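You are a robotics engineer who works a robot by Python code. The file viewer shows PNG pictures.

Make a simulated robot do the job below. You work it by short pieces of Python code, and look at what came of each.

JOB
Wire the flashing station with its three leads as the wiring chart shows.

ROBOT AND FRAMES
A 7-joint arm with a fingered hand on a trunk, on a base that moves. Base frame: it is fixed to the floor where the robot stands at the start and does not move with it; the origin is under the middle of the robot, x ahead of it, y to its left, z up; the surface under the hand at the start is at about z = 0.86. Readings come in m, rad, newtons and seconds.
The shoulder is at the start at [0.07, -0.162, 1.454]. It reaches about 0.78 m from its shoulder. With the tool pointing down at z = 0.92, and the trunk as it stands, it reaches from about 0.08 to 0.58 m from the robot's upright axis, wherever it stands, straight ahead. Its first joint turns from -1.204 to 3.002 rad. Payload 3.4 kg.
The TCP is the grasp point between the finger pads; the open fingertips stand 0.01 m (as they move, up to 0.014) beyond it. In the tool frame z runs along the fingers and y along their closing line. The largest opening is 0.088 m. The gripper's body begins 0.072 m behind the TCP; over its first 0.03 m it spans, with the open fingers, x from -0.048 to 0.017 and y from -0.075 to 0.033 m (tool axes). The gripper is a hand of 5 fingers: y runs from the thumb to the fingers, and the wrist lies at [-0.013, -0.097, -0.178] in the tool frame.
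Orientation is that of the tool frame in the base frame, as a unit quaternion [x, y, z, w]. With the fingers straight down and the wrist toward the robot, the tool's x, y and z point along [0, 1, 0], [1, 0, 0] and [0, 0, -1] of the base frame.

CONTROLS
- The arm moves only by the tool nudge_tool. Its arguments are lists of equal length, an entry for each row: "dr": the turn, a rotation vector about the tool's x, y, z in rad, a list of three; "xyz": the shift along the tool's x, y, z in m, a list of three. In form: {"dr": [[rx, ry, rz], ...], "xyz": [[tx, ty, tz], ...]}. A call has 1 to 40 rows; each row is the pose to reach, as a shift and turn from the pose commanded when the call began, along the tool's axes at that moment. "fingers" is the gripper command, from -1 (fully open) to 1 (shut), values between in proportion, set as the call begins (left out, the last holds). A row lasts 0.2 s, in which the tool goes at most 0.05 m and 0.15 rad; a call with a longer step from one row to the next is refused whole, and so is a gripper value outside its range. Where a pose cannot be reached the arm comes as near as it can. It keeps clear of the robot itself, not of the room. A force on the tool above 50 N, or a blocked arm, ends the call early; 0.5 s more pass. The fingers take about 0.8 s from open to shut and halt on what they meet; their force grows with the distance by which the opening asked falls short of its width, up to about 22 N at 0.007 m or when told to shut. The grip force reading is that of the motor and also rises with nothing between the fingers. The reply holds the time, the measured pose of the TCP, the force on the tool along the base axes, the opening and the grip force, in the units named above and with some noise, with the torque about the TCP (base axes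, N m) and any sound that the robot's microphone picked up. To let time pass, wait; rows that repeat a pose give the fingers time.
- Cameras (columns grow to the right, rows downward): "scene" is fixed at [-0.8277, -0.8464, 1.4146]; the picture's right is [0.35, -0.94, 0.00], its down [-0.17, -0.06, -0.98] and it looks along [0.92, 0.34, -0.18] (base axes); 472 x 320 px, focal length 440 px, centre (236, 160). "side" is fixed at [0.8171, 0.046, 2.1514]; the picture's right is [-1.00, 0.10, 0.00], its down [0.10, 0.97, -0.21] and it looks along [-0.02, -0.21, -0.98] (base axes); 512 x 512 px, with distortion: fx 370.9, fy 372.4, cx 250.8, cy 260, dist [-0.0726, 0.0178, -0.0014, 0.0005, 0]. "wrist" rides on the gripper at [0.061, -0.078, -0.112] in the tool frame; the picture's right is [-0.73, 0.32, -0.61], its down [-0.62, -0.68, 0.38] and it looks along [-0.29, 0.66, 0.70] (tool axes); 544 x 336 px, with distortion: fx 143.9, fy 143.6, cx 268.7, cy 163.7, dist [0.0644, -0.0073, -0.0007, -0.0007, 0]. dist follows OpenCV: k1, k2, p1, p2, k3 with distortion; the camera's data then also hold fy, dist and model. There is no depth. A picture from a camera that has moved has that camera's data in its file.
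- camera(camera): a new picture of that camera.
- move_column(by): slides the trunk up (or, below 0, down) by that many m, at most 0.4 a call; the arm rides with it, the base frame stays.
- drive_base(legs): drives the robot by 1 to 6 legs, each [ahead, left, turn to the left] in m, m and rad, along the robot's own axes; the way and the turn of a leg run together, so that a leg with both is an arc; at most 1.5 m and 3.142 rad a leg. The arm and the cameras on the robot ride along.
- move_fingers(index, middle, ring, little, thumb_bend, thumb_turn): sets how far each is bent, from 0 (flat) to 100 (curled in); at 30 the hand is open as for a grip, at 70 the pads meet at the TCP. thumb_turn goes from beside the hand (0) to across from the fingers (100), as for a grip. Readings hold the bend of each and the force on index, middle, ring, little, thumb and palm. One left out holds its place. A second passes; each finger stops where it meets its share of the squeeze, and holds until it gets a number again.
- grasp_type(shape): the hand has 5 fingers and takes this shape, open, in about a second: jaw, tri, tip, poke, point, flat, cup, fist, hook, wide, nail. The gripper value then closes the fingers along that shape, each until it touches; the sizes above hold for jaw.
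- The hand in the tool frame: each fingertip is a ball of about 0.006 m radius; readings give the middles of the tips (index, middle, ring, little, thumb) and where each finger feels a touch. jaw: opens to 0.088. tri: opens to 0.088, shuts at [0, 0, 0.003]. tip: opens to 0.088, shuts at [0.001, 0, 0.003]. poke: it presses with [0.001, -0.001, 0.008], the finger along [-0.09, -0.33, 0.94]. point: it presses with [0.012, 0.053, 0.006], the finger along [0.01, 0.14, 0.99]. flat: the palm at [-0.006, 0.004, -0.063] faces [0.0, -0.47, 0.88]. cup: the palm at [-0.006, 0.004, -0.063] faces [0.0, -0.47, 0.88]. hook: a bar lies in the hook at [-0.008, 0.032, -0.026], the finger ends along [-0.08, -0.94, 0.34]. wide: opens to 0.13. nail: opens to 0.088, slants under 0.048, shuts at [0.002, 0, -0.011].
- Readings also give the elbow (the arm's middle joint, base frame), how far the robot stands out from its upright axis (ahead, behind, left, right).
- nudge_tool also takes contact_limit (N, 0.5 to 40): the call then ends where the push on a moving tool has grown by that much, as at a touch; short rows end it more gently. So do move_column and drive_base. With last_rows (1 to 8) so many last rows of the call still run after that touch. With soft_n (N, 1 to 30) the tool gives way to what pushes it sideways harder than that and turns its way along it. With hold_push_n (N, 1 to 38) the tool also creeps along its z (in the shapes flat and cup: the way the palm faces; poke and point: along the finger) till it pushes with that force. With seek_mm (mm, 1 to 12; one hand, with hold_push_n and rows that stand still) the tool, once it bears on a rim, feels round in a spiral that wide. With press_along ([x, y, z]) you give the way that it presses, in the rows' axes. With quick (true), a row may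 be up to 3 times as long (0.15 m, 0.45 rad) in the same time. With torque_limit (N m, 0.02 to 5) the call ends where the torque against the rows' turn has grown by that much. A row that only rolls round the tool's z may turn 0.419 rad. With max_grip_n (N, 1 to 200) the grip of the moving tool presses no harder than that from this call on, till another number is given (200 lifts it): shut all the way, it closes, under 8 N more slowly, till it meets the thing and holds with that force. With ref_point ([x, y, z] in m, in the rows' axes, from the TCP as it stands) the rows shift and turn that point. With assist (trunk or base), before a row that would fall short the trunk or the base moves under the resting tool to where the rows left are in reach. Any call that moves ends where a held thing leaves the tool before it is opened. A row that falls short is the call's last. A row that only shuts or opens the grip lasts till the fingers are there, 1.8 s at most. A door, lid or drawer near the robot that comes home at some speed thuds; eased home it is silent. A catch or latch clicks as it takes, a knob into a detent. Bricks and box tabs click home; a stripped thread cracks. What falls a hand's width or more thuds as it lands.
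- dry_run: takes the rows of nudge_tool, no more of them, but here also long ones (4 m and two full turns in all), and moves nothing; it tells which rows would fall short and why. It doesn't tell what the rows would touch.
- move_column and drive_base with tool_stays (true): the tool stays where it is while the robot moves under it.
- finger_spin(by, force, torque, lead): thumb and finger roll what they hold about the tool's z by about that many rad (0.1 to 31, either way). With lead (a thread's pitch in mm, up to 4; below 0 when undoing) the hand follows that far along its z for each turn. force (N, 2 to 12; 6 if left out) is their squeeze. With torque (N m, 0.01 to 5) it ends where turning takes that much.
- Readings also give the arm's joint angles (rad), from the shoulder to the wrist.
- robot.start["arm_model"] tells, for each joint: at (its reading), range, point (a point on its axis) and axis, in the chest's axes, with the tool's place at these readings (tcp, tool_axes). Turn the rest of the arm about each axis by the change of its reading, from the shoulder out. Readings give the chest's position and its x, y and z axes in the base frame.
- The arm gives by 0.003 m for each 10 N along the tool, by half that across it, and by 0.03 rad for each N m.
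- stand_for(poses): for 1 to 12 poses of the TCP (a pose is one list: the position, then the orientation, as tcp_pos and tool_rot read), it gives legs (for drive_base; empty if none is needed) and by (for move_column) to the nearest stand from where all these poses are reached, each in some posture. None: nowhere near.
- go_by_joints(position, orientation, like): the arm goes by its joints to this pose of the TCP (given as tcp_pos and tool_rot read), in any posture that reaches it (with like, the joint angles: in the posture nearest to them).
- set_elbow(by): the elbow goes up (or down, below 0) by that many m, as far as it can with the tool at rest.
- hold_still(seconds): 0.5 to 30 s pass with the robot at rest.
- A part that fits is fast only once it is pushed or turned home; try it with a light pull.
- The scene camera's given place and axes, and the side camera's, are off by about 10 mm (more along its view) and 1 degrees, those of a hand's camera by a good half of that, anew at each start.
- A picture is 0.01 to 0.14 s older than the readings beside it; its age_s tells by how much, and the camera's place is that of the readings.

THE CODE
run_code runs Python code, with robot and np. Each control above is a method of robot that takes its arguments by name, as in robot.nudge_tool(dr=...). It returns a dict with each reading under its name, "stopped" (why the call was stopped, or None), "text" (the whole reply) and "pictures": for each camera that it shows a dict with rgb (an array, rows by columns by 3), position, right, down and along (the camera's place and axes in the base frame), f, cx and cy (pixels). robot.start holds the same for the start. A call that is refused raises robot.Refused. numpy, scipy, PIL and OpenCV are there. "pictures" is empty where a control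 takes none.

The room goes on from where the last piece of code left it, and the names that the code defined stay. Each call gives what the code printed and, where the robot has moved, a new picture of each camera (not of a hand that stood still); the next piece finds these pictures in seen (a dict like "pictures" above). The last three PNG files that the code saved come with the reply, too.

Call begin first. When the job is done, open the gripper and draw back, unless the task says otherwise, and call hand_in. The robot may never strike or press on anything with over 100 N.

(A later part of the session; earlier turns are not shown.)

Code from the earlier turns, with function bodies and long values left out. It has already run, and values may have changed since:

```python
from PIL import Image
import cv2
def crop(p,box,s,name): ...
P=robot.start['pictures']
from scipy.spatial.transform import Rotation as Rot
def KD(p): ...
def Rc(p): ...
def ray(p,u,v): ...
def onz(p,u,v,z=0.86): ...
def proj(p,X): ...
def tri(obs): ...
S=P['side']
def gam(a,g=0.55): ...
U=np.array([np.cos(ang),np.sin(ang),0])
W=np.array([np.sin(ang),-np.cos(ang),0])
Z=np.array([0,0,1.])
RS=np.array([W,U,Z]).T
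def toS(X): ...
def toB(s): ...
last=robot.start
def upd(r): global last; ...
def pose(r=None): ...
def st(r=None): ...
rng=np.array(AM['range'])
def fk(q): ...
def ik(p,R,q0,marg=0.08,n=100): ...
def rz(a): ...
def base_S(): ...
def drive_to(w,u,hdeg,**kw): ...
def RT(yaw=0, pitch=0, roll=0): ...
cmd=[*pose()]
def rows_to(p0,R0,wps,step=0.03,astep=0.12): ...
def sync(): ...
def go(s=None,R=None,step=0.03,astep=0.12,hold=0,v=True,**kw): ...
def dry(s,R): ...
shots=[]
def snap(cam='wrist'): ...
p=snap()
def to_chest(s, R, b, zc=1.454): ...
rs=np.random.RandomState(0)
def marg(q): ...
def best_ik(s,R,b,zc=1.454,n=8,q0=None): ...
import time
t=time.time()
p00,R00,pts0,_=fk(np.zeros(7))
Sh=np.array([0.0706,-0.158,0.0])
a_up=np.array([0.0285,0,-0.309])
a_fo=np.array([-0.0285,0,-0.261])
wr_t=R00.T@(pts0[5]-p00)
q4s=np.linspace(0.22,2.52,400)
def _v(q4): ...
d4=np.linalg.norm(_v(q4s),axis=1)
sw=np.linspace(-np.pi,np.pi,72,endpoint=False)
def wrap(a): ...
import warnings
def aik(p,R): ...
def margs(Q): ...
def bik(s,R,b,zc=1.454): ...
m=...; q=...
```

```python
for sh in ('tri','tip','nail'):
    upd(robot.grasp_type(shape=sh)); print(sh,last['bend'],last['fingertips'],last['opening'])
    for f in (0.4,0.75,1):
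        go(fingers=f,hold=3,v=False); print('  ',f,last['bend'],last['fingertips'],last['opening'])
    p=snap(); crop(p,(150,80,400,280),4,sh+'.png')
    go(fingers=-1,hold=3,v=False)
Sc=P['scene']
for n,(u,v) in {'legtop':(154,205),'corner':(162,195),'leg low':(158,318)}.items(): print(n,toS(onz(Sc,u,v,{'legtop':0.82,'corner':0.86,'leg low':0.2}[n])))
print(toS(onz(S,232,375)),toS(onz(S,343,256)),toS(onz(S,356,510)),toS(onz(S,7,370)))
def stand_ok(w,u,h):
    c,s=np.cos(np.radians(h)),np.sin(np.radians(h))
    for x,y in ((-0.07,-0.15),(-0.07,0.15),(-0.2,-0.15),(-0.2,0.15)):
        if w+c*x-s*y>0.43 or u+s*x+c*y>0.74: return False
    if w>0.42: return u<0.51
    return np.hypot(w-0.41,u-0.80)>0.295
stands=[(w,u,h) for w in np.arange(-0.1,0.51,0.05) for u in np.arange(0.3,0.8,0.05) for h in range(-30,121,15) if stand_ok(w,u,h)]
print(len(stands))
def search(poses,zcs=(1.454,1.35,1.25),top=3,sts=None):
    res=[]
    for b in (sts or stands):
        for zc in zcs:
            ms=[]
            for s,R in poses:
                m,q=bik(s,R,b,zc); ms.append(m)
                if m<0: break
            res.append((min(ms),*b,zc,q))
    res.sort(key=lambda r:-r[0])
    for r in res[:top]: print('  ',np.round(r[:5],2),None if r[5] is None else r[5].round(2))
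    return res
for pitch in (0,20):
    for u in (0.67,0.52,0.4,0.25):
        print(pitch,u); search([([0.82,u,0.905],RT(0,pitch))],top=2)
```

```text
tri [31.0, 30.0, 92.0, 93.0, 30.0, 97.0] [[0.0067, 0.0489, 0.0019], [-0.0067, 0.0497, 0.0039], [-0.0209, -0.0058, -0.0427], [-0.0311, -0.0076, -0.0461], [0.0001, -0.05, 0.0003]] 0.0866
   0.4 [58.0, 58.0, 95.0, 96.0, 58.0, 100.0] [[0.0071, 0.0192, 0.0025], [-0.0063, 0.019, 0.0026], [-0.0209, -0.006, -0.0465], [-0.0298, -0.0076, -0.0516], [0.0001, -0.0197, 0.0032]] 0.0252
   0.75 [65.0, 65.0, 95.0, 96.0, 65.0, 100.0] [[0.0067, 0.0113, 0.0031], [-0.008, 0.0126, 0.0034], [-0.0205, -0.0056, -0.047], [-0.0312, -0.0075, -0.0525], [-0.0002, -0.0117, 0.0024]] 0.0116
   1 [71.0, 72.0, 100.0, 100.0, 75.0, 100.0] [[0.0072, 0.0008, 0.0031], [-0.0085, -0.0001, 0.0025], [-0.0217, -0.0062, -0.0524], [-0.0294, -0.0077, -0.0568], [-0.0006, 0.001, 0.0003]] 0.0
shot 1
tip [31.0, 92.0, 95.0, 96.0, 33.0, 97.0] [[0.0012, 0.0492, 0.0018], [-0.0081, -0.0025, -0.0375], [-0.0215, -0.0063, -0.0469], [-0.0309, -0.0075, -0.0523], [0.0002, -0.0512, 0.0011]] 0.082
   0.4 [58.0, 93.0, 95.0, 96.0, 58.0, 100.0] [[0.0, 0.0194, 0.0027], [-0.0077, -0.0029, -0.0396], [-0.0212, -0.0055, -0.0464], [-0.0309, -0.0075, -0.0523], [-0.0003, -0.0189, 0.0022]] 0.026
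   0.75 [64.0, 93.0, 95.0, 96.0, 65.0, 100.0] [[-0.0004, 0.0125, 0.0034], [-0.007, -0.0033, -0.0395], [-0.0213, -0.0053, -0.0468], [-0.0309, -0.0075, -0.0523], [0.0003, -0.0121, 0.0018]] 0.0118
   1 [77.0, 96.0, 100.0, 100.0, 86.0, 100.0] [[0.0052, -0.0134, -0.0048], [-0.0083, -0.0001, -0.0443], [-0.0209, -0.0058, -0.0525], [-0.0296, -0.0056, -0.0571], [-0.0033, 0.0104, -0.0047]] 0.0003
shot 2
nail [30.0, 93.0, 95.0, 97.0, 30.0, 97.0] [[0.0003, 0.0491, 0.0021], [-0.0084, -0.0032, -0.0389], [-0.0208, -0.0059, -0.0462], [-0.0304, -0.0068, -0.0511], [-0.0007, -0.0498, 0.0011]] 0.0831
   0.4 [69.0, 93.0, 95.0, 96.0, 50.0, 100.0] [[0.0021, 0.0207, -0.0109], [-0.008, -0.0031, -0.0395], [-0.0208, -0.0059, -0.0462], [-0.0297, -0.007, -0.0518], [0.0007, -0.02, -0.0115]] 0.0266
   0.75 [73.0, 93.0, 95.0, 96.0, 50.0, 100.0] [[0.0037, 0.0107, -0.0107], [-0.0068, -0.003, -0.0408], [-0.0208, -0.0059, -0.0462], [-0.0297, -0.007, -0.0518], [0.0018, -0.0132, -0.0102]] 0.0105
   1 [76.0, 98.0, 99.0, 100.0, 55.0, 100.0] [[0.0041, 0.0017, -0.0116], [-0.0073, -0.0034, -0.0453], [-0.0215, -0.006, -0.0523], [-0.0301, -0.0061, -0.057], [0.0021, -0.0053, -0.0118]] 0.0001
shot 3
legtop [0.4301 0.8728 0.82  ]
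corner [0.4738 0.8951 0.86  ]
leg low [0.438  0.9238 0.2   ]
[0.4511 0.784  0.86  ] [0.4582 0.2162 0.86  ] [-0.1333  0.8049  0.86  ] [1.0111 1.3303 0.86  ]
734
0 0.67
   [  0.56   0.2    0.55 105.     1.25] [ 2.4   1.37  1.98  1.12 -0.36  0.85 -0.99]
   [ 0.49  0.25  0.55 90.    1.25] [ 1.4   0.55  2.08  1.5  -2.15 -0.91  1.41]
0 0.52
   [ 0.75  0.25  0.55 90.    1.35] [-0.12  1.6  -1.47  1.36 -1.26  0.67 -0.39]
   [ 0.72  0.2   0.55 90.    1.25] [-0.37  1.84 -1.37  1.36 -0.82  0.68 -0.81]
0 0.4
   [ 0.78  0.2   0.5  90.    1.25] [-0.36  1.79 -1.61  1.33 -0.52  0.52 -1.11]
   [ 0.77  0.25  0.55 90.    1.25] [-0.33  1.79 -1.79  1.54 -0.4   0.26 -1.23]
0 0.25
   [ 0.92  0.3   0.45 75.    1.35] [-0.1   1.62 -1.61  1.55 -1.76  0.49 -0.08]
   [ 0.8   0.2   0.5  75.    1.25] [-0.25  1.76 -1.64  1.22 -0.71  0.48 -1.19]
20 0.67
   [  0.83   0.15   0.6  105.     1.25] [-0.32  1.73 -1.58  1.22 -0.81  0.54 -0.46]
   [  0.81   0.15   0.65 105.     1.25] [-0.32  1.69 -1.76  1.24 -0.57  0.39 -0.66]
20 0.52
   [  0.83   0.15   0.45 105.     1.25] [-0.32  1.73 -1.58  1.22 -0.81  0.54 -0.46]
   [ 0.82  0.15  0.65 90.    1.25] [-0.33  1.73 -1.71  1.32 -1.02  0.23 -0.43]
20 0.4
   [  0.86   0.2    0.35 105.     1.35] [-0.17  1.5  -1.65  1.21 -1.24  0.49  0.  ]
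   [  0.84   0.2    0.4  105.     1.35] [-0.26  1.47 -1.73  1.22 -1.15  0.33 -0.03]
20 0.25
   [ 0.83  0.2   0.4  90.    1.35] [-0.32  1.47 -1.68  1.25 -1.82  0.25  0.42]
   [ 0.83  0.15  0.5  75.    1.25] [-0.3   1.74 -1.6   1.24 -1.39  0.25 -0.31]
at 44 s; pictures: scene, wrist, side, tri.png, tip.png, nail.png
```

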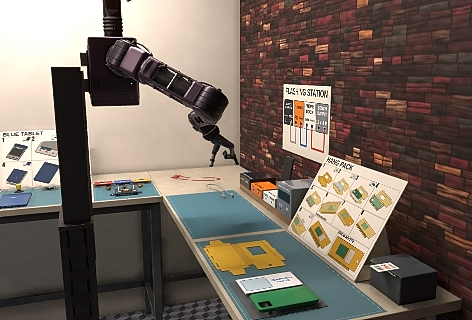

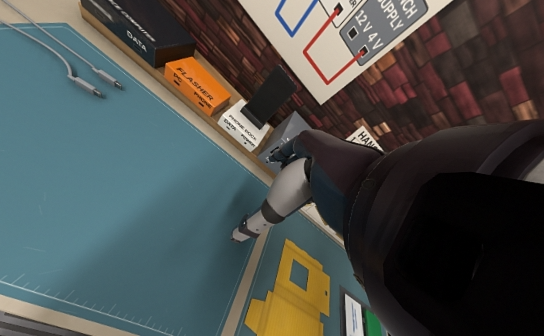

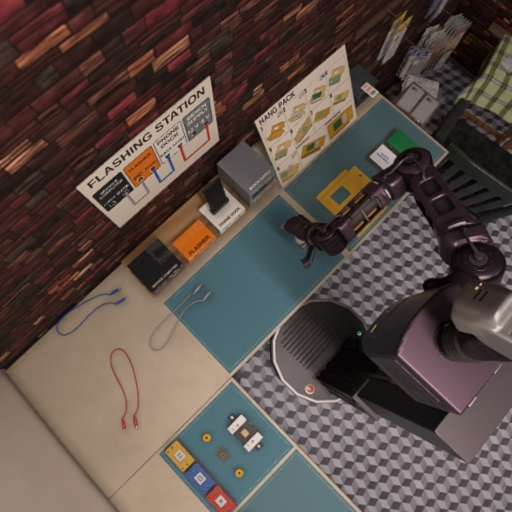

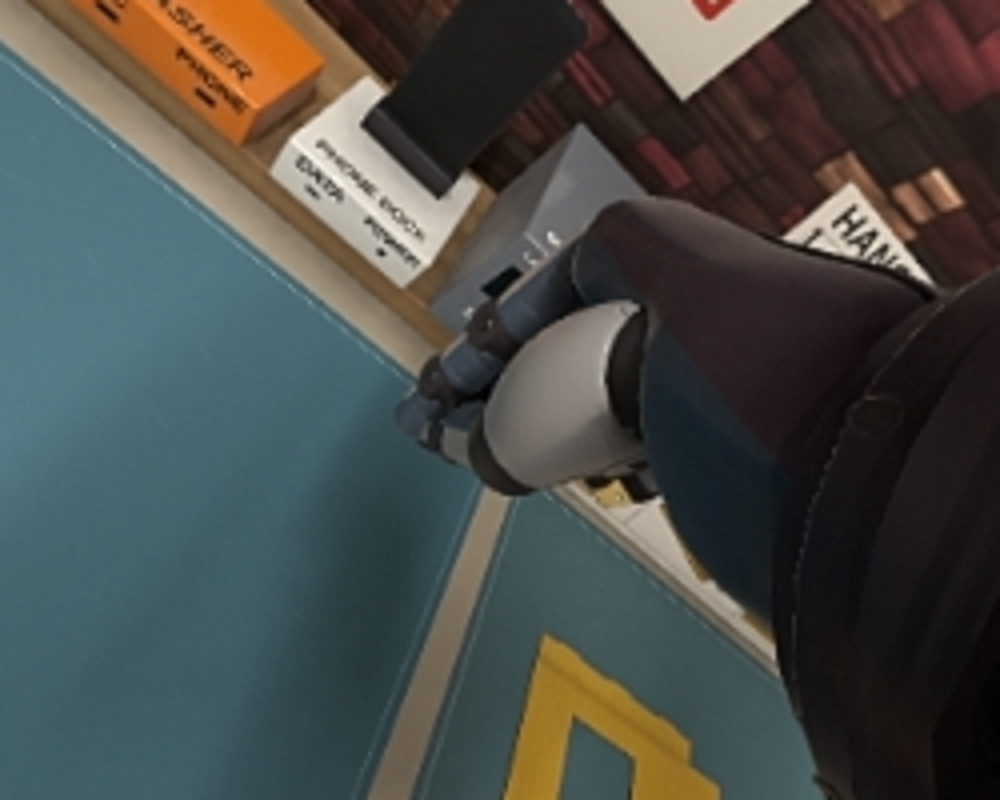

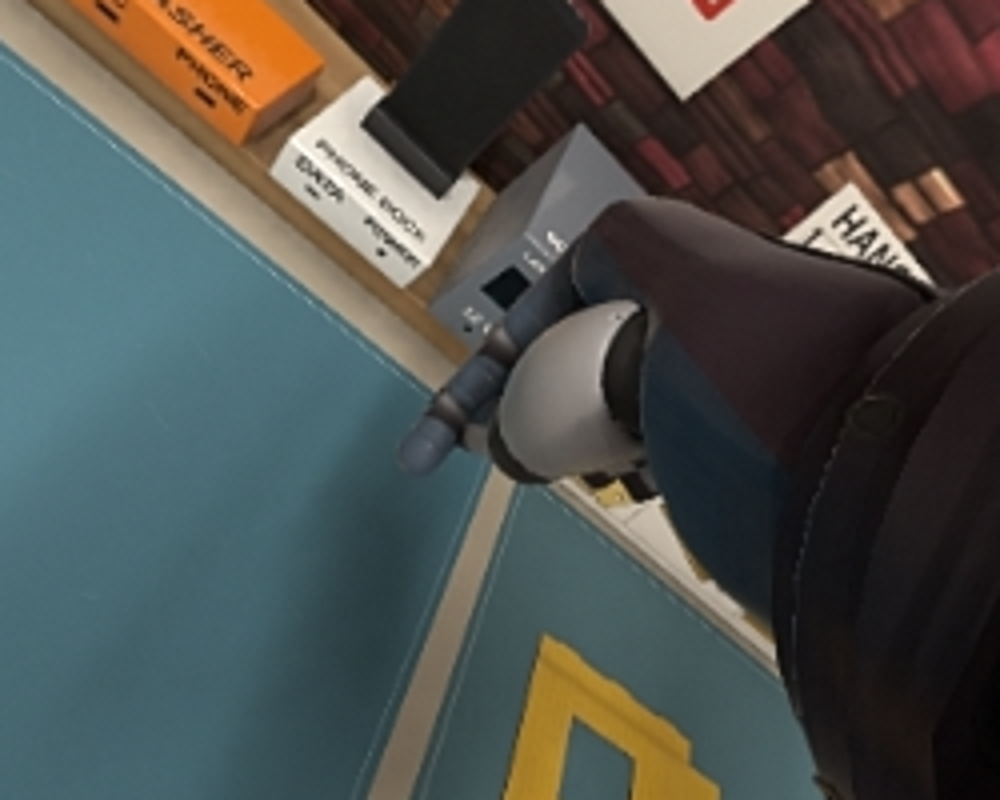

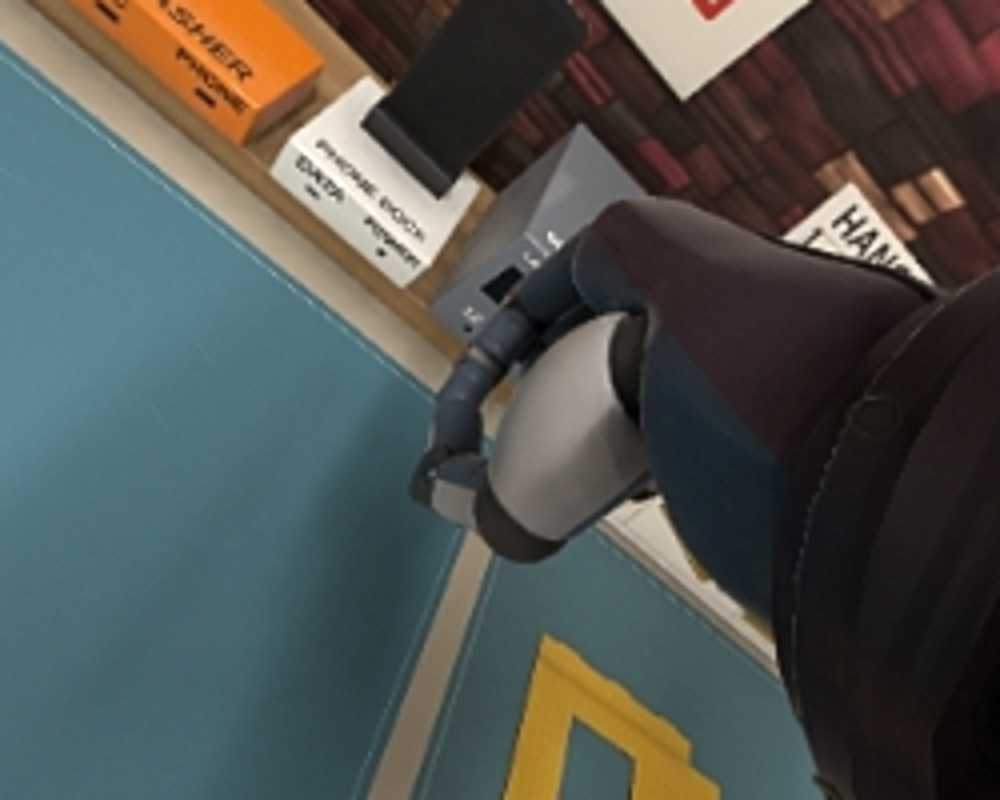

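```python
upd(robot.grasp_type(shape='tri'))
go([0.60,0.33,1.15],RT(90))
drive_to(0.23,0.50,90); sync(); st()
for s,R in [([0.62,0.5,1.1],RT(0)),([0.62,0.5,1.1],RT(45)),([0.62,0.5,1.1],RT(90))]:
    Q,el=aik(*to_chest(s,R,base_S(),1.454)); m=margs(Q); 
    i=np.argsort(-m)[:4]; print(np.c_[m[i],Q[i],el[i]].round(2))
```

```text
t 46.6 stop None S [0.5995 0.3327 1.1519] F [0.2 0.4 0.2] open 0.0821 grip 0.1 q [ 1.54  0.72 -2.09  2.4   0.5  -1.42  1.93]
base [ 0.231  0.497 87.657] None
t 51.6 stop None S [0.337  0.8925 1.1521] F [-0.9 -0.4  0.7] open 0.0821 grip 0.1 q [ 1.54  0.72 -2.09  2.4   0.5  -1.42  1.93]
[[ 0.18  1.03  0.1   2.14  2.33 -1.2  -1.07  0.61  0.32 -0.21 -0.17]
 [ 0.18  0.9   0.03  2.06  2.33 -1.18 -1.23  0.68  0.3  -0.19 -0.2 ]
 [ 0.18  0.96  0.06  2.1   2.33 -1.19 -1.15  0.64  0.31 -0.2  -0.19]
 [ 0.18 -0.56  1.96 -0.98  2.33 -1.97  0.69  0.71  0.13 -0.45  0.07]]
[]
[]
at 52 s; pictures: scene, wrist, side
```

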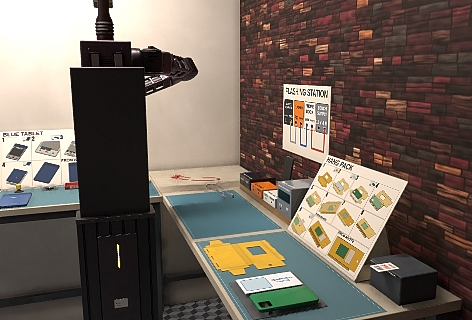

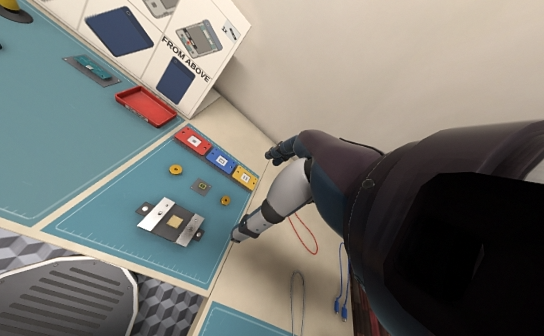

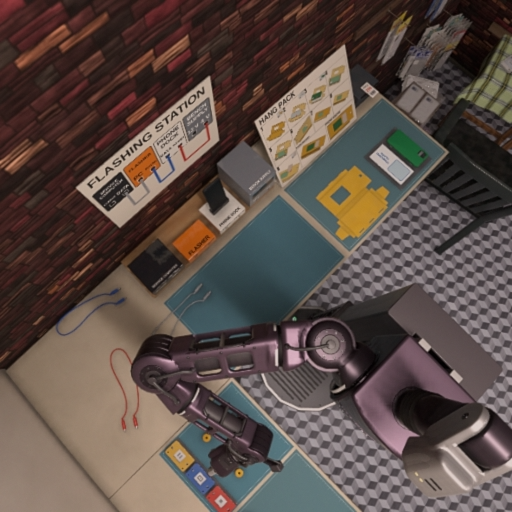

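```python
def near_ik(s,R,qref,wts=np.array([1,1,1,0,0.3,0.5,0.3]),mm=0.2):
    zc=last['chest position'][2]
    Q,el=aik(*to_chest(s,R,base_S(),zc)); m=margs(Q)
    c=(((Q-qref)*wts)**2).sum(1)+100*np.maximum(0,mm-m); i=c.argmin(); return Q[i],m[i],el[i]
qn=np.array([-0.2,1.5,-1.5,1.5,-1.2,0.6,-0.4])
def goj(s,R,q):
    r=upd(robot.go_by_joints(position=[float(a) for a in toB(s)],orientation=[float(a) for a in Rot.from_matrix(R).as_quat()],like=[float(a) for a in q])); sync(); st(); return r
q,m,el=near_ik([0.70,0.55,1.08],RT(0),qn); print(q,m,el)
goj([0.70,0.55,1.08],RT(0),q); print(last['text'])
p=snap(); crop(p,(0,0,400,336),3,'a.png')
```

```text
[ 0.0291  1.8275 -1.236   1.9756 -1.6237  0.9997  0.1772] 0.41397976120868707 [ 0.0784 -0.4637  0.0527]
t 57.2 stop None S [0.6998 0.5498 1.0816] F [-1.2  0.2  0.2] open 0.0821 grip 0.0 q [ 0.01  1.83 -1.23  2.   -1.63  0.98  0.2 ]
time_s: 57.2
tcp_pos: [0.87, -0.1872, 1.0816]
tool_rot: [0.905, -0.426, 0.0, -0.001]
contact_force: [-0.6, 1.1, 0.2]
ft_torque: [0.03, 0.02, 0.02]
opening: 0.0821
grip_force: 0.0
shape: tri
bend: [30.0, 30.0, 95.0, 96.0, 35.0, 97.0]
finger forces: [0.1, 0.0, 0.0, 0.0, 0.0, 0.0]
fingertips: [[0.0074, 0.0493, 0.0013], [-0.0083, 0.0503, 0.0031], [-0.0207, -0.0059, -0.0459], [-0.0304, -0.0072, -0.0519], [-0.0001, -0.0502, 0.001]]
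joint angles: [0.012, 1.833, -1.232, 1.997, -1.634, 0.984, 0.201]
elbow: [0.8772, -0.1824, 1.5094]
trunk travel left (down, up): [-0.937, 0.003]
robot x, y, heading: [0.5302, 0.1398, 0.651]
stands out: [0.261, 0.261, 0.261, 0.543]
chest position: [0.5323, 0.1379, 1.4518]
chest axes: [[0.7942, 0.6076, 0.0002], [-0.6076, 0.7942, 0.0025], [0.0014, -0.0022, 1.0]]
shot 4
at 58 s; pictures: scene, wrist, side, a.png
```

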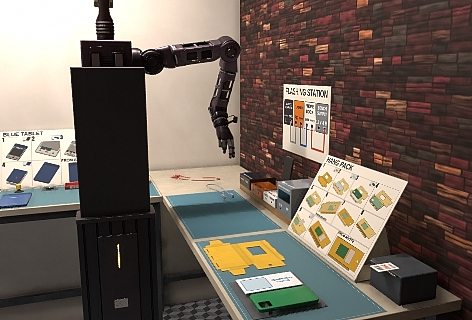

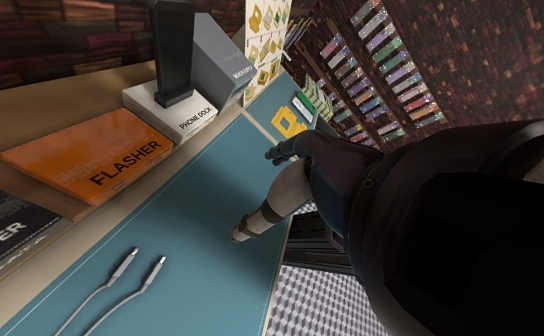

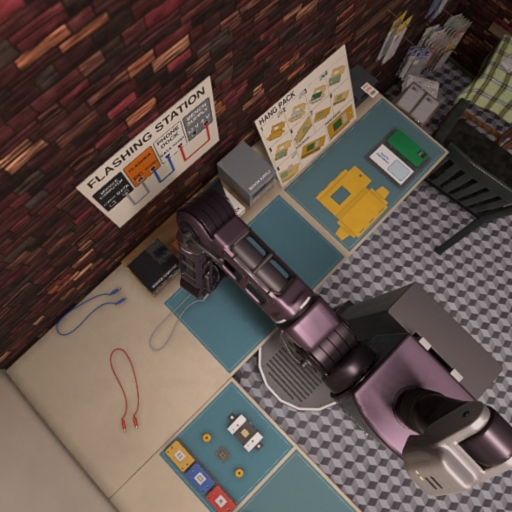

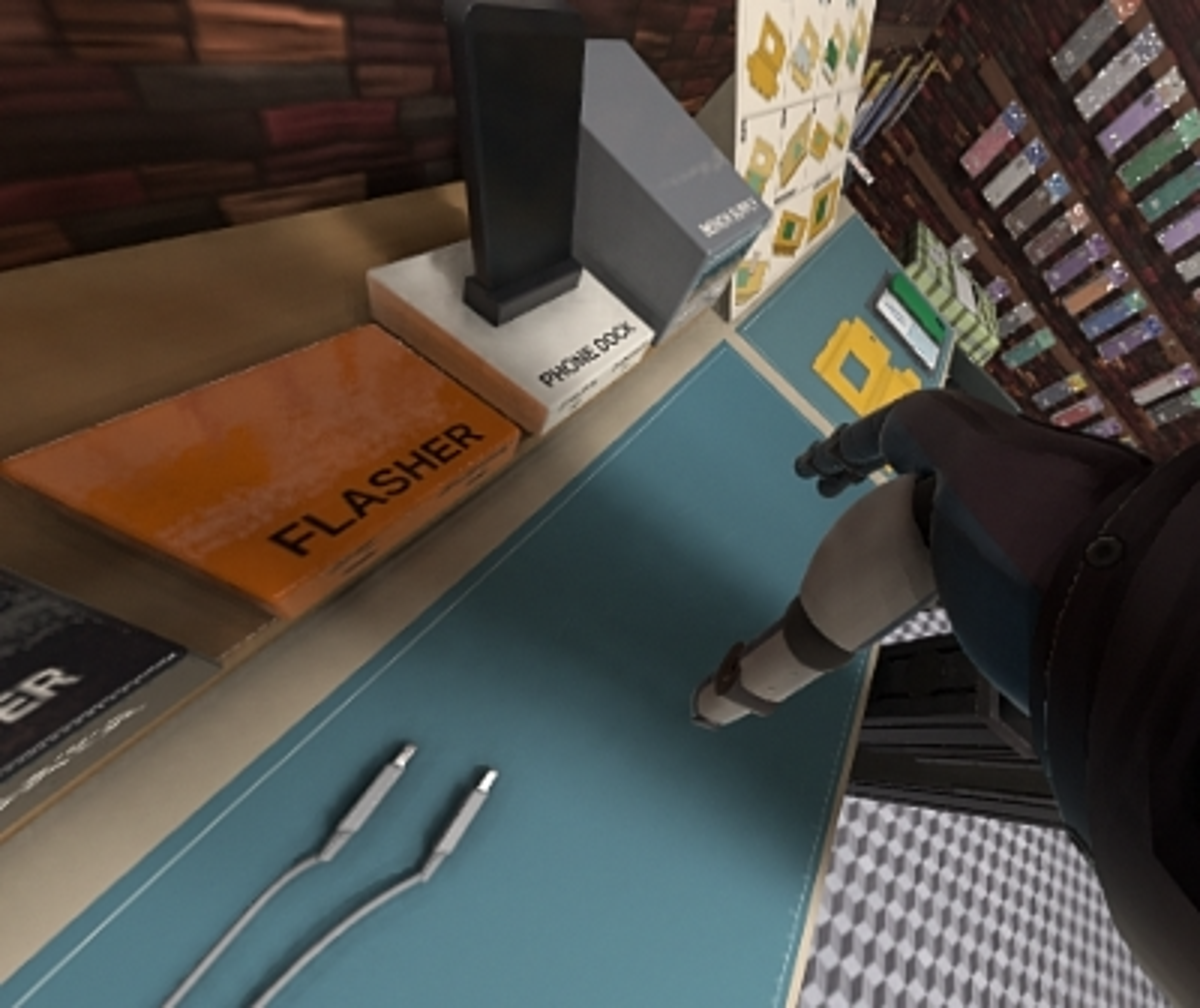

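```python
def samp(p,X,shape):
    c=(X-np.array(p['position']))@Rc(p); K,D=KD(p)
    x=c[:,0]/c[:,2];y=c[:,1]/c[:,2];r2=x*x+y*y
    f=1+D[0]*r2+D[1]*r2**2+D[4]*r2**3
    xd=x*f+2*D[2]*x*y+D[3]*(r2+2*x*x); yd=y*f+D[2]*(r2+2*y*y)+2*D[3]*x*y
    u=K[0,0]*xd+K[0,2];v=K[1,1]*yd+K[1,2]
    bad=(c[:,2]<=0)|(r2>5.5);u[bad]=-100
    return cv2.remap(p['rgb'],u.reshape(shape).astype(np.float32),v.reshape(shape).astype(np.float32),cv2.INTER_CUBIC)
def vcam(p,s,half=0.04,n=700,up=Z):
    o=np.array(p['position']);d=toB(s)-o;L=np.linalg.norm(d);d=d/L
    r=np.cross(d,up);r/=np.linalg.norm(r);dn=np.cross(d,r)
    g=(np.arange(n)-n/2)/(n/2)*half
    X=o+d*L+g[None,:,None]*r+g[:,None,None]*dn
    return dict(rgb=samp(p,X.reshape(-1,3),(n,n)),position=o,right=r,down=dn,along=d,f=L/half*n/2,cx=n/2,cy=n/2)
def save(ims,name,g=0.7,cols=None):
    ims=[i['rgb'] if isinstance(i,dict) else i for i in ims]
    cols=cols or len(ims)
    while len(ims)%cols: ims.append(np.zeros_like(ims[0]))
    Image.fromarray(gam(np.vstack([np.hstack(ims[i:i+cols]) for i in range(0,len(ims),cols)]),g)).save(name)
upd(robot.move_column(by=-0.12)); sync(); st()
go([0.68,0.60,0.91],RT(0)); p1=snap()
go([0.70,0.52,0.90],RT(20)); p2=snap()
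crop(gam(p1['rgb'],0.7),(0,0,400,336),3,'a.png');crop(gam(p2['rgb'],0.7),(0,0,400,336),3,'b.png')
save([vcam(p1,[0.73,0.655,0.865],0.05),vcam(p2,[0.73,0.655,0.865],0.05)],'c.png')
```

```text
t 62.2 stop None S [0.7009 0.5482 0.9601] F [-0.3  1.  -0.4] open 0.0821 grip 0.0 q [ 0.01  1.83 -1.23  2.   -1.63  0.98  0.2 ]
t 64.3 stop None S [0.6778 0.6023 0.9111] F [0.3 0.8 0.2] open 0.0821 grip 0.0 q [ 0.06  1.58 -1.09  1.87 -1.71  1.21  0.29]
shot 5
t 66.1 stop None S [0.6989 0.5204 0.8999] F [ 1.   0.4 -0.3] open 0.0821 grip 0.0 q [-0.12  1.65 -1.26  1.96 -2.1   0.96  0.27]
shot 6
at 67 s; pictures: scene, wrist, side, a.png, b.png, c.png
```

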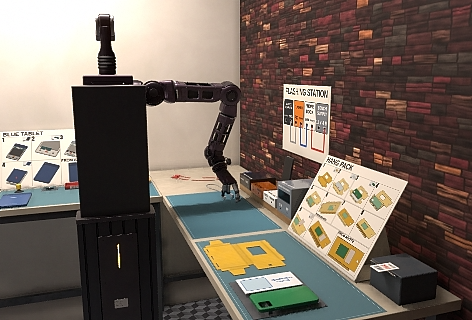

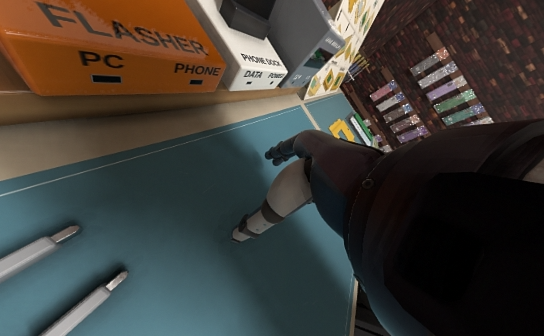

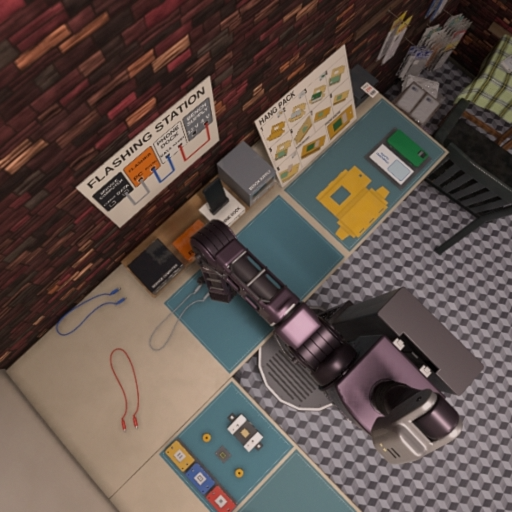

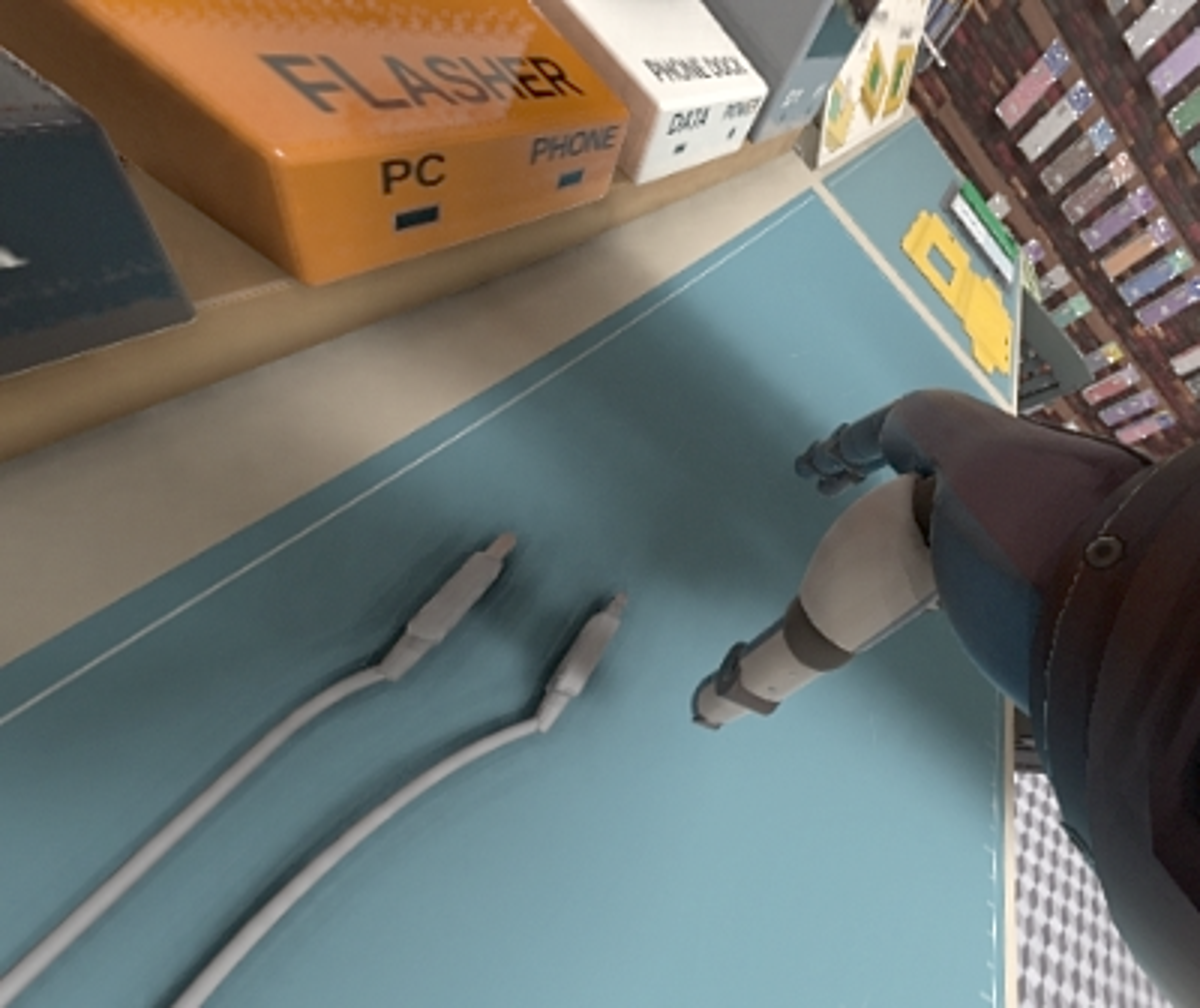

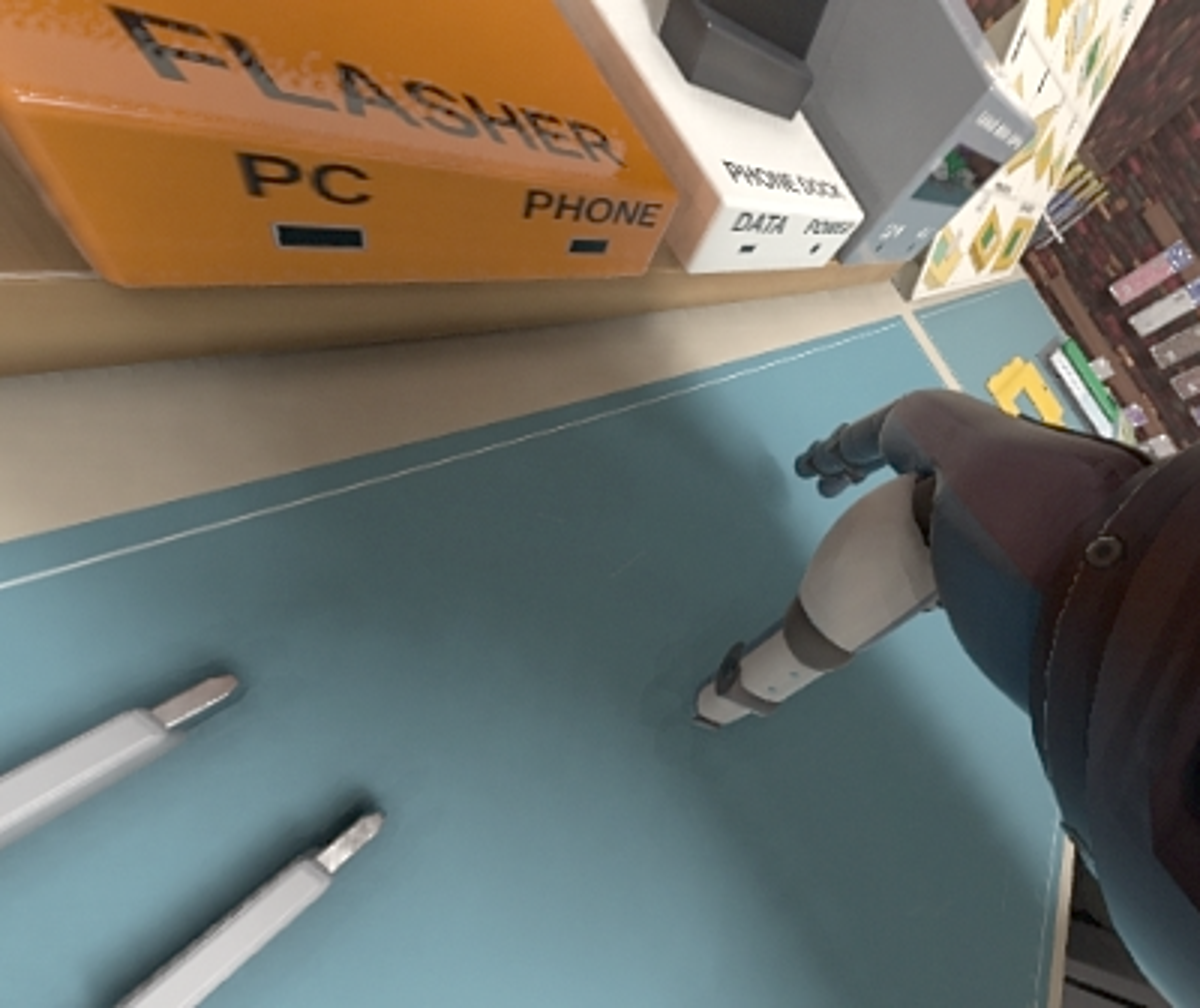

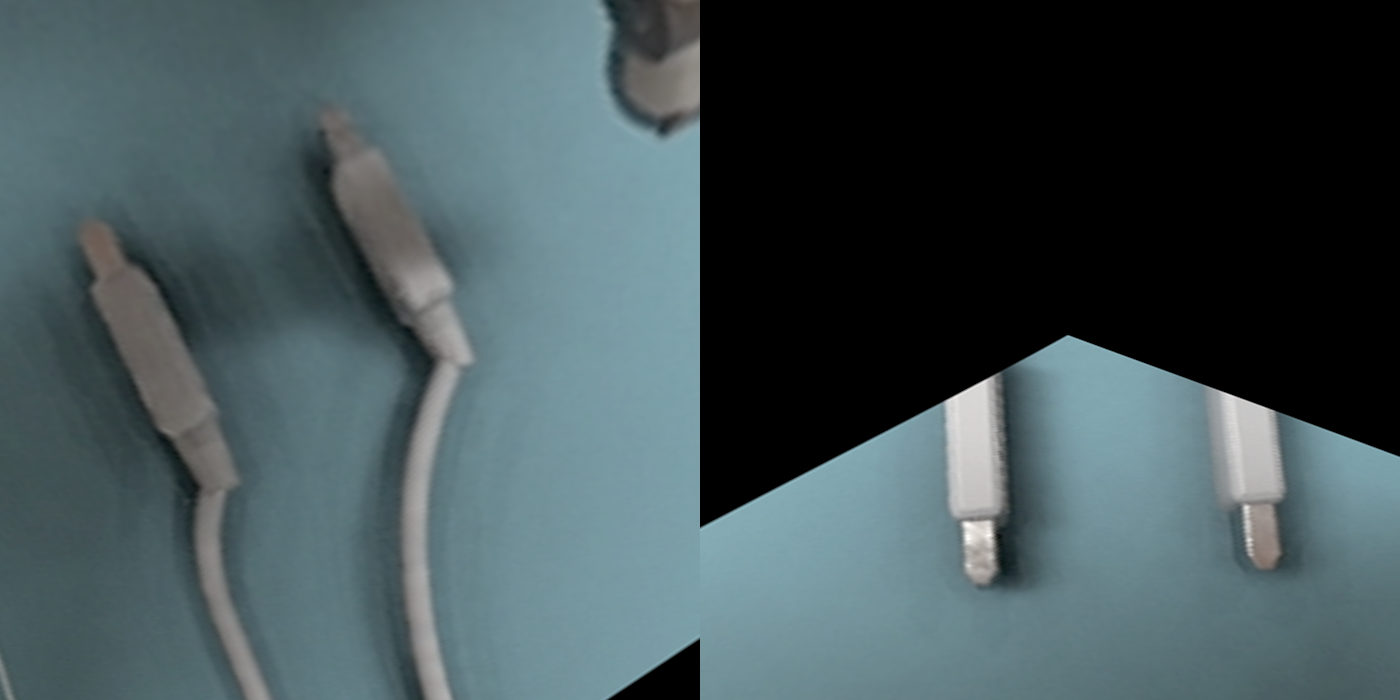

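```python
views=[([0.70,0.62,0.91],RT(0,20)),([0.72,0.58,0.915],RT(40,0)),([0.74,0.48,0.915],RT(45,10)),([0.72,0.42,0.91],RT(0,20)),([0.72,0.30,0.91],RT(0,20)),([0.73,0.20,0.915],RT(10,20)),([0.73,0.28,0.915],RT(40,0)),([0.73,0.40,0.915],RT(30,-10,10))]
for s,R in views: print(bik(s,R,base_S(),last['chest position'][2])[0].round(2),end=' ')
for s,R in views:
    go(s,R,hold=1); snap()
save([cv2.resize(p['rgb'][:, :400],None,fx=1.5,fy=1.5,interpolation=cv2.INTER_CUBIC) for p in shots[7:11]],'a.png',cols=2)
save([cv2.resize(p['rgb'][:, :400],None,fx=1.5,fy=1.5,interpolation=cv2.INTER_CUBIC) for p in shots[11:15]],'b.png',cols=2)
```

```text
0.38 0.44 0.48 0.55 0.49 0.73 0.63 0.55 t 71.0 stop None S [0.7001 0.6211 0.9099] F [ 0.4 -0.2  0.5] open 0.0821 grip 0.2 q [ 0.51  1.48 -1.5   1.9  -1.99  1.42  0.69]
shot 7
t 74.0 stop None S [0.7203 0.5814 0.915 ] F [-0.4  0.7  0.5] open 0.0821 grip 0.1 q [ 0.39  1.66 -1.58  2.   -2.25  1.17  0.02]
shot 8
t 76.7 stop None S [0.7415 0.4803 0.9176] F [-0.3  0.3  0.3] open 0.0821 grip 0.0 q [ 0.55  1.77 -2.15  2.08 -2.86  0.98  0.47]
shot 9
t 79.4 stop None S [0.7203 0.4222 0.9108] F [-1.4  0.1  0.2] open 0.0821 grip 0.1 q [ 0.57  1.71 -2.19  2.02 -2.4   0.9   0.93]
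shot 10
OFF 0.0152 0.013 None []
t 82.2 stop None S [0.7168 0.3146 0.913 ] F [-0.6  0.   0.6] open 0.0821 grip 0.1 q [ 0.36  1.56 -2.45  1.88 -2.86  0.63  1.49]
shot 11
OFF 0.1124 0.184 None []
t 83.4 stop None S [0.717  0.3116 0.9122] F [ 0.3 -0.1 -0.5] open 0.0821 grip 0.0 q [ 0.36  1.56 -2.45  1.88 -2.87  0.63  1.5 ]
shot 12
OFF 0.0342 0.766 None []
t 85.0 stop None S [0.7189 0.3123 0.9133] F [-0.7  0.2  1.1] open 0.0821 grip 0.0 q [ 0.36  1.56 -2.45  1.88 -2.87  0.64  1.48]
shot 13
t 88.4 stop None S [0.7289 0.3988 0.9151] F [-0.5 -0.3  0.1] open 0.0821 grip 0.0 q [ 0.04  1.76 -1.9   1.82 -2.39  0.29  0.14]
shot 14
at 89 s; pictures: scene, wrist, side, a.png, b.png
```

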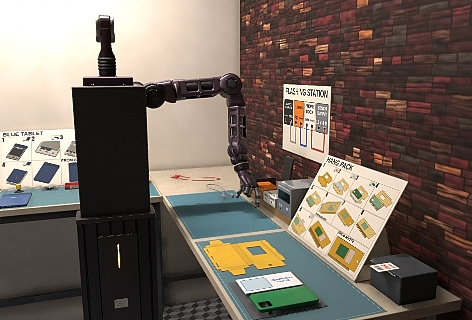

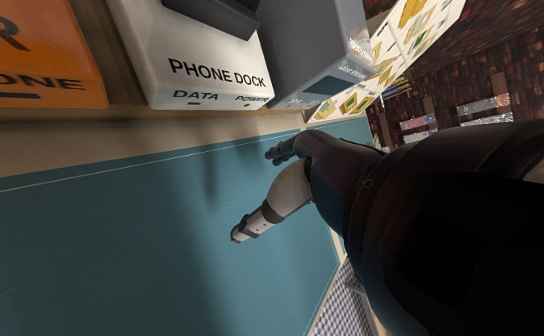

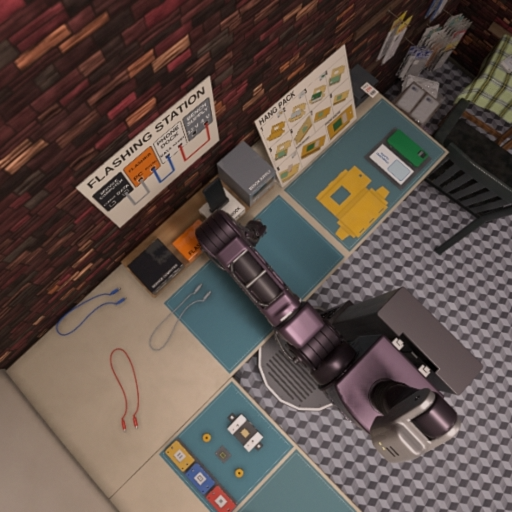

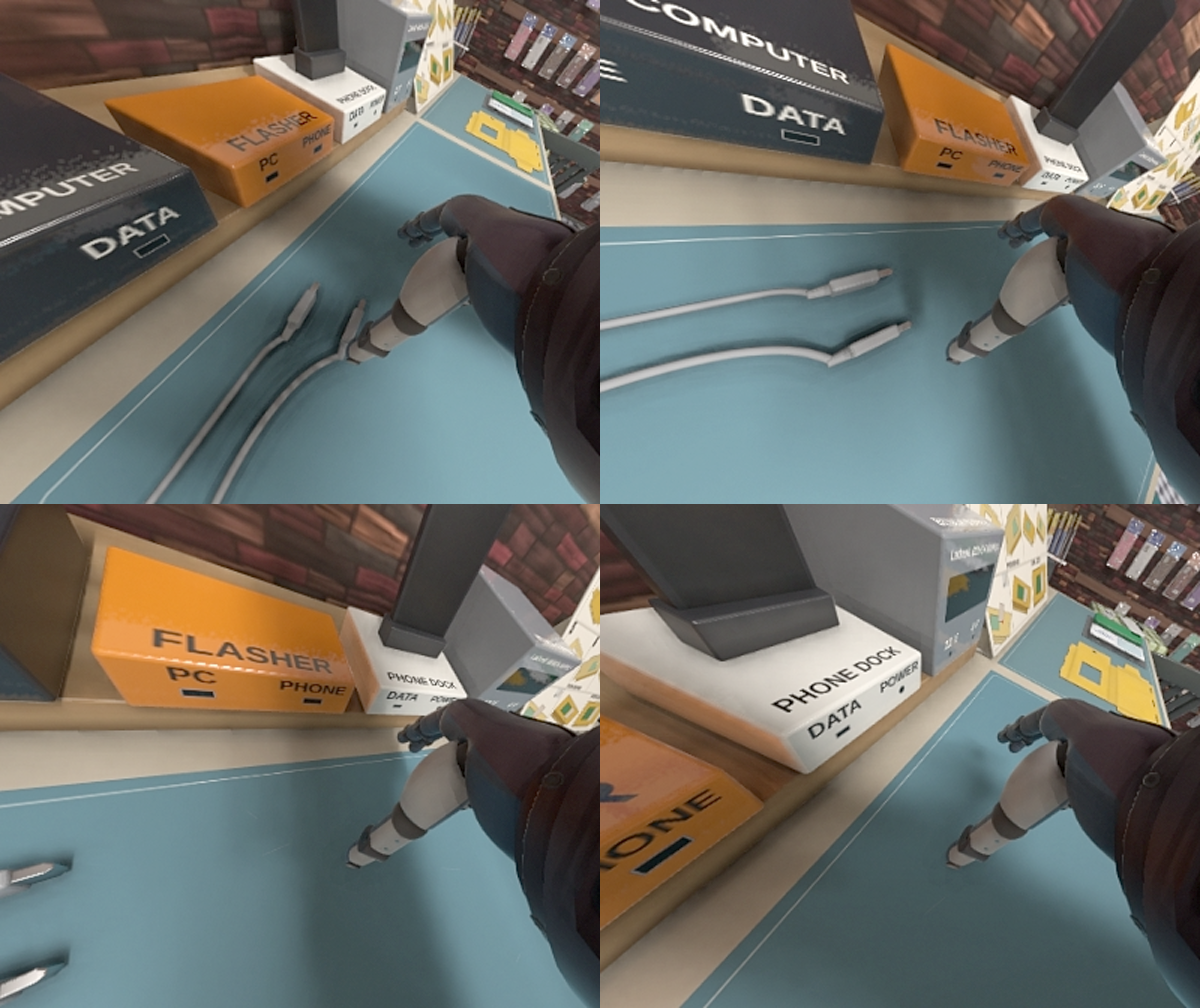

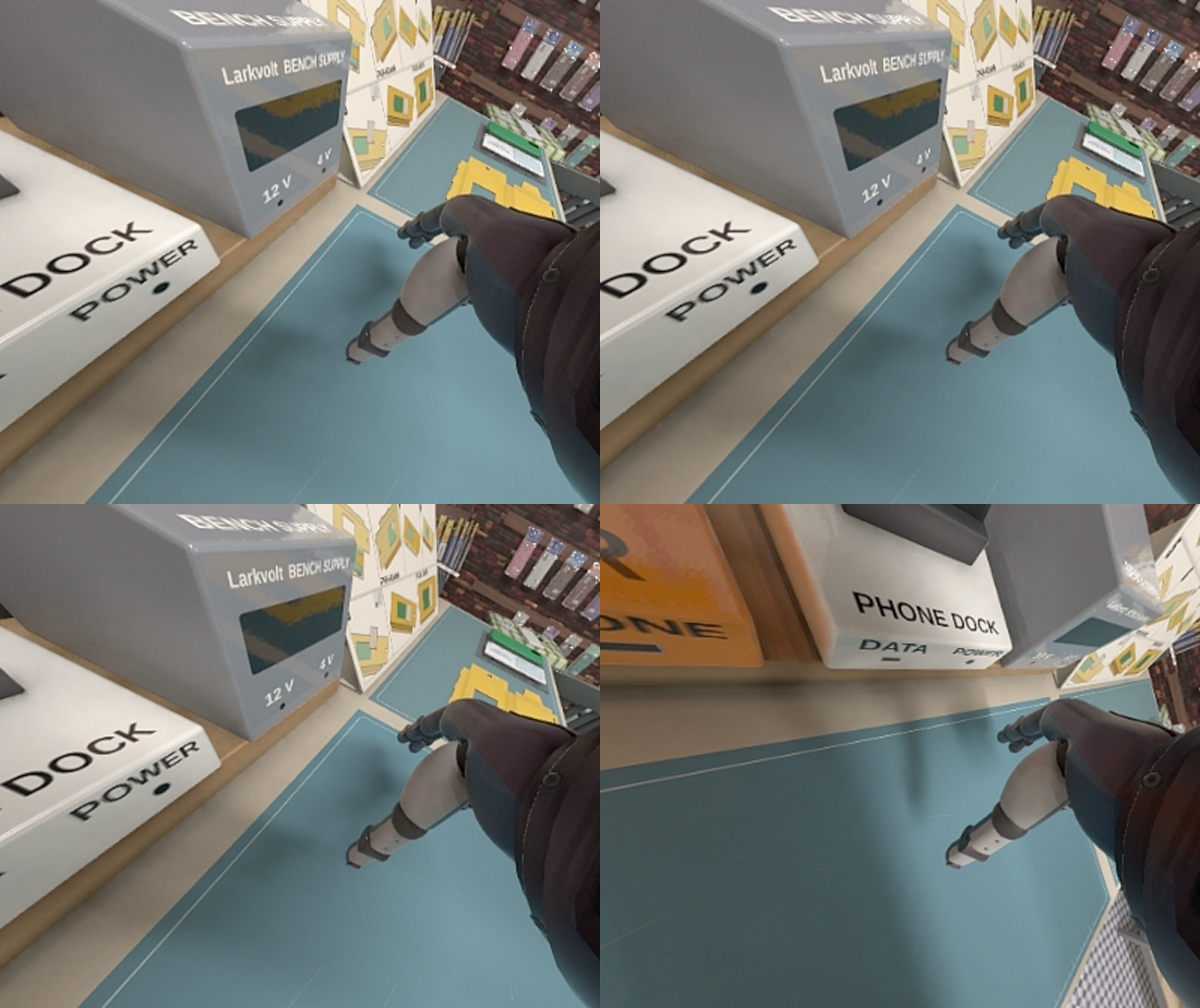

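```python
X,res=tri([(shots[5],417/3-.33,217/3-.33),(shots[6],320/3-.33,237/3-.33),(shots[9],198/1.5-.17,(692-504)/1.5-.17),(shots[7],272/1.5,175/1.5),(shots[8],(944-600)/1.5,165/1.5)]); print(toS(X),res)
X,res=tri([(shots[6],815/3-.33,248/3-.33),(shots[10],302/1.5-.17,(689-504)/1.5-.17),(shots[11],161/1.5-.17,289/1.5-.17),(shots[14],370/1.5,(661-504)/1.5)]); print(toS(X),res)
def front(p,w,u0,u1,z0,z1,ppm=2.0):
    us=np.arange(u0,u1,-0.001/ppm); zs=np.arange(z1,z0,-0.001/ppm)
    X=w*W+us[None,:,None]*U+zs[:,None,None]*Z
    return samp(p,X.reshape(-1,3),(len(zs),len(us)))
w0=toS(X)[0]
save([front(shots[i],w0,0.8,0.15,0.87,0.93,2) for i in (0,5,6,7,8,9,10,11,14)],'a.png',cols=1)
```

```text
[0.83   0.5779 0.9005] [array([-4.9224, -2.1149]), array([-3.3868, -3.807 ]), array([0.1938, 2.4918]), array([1.5037, 2.174 ]), array([ 2.7105, -0.3612])]
[0.8335 0.3666 0.8908] [array([ 0.4899, -1.367 ]), array([0.8659, 3.2874]), array([4.0224, 2.7919]), array([ 1.3466, -4.3654])]
at 89 s; pictures: a.png
```

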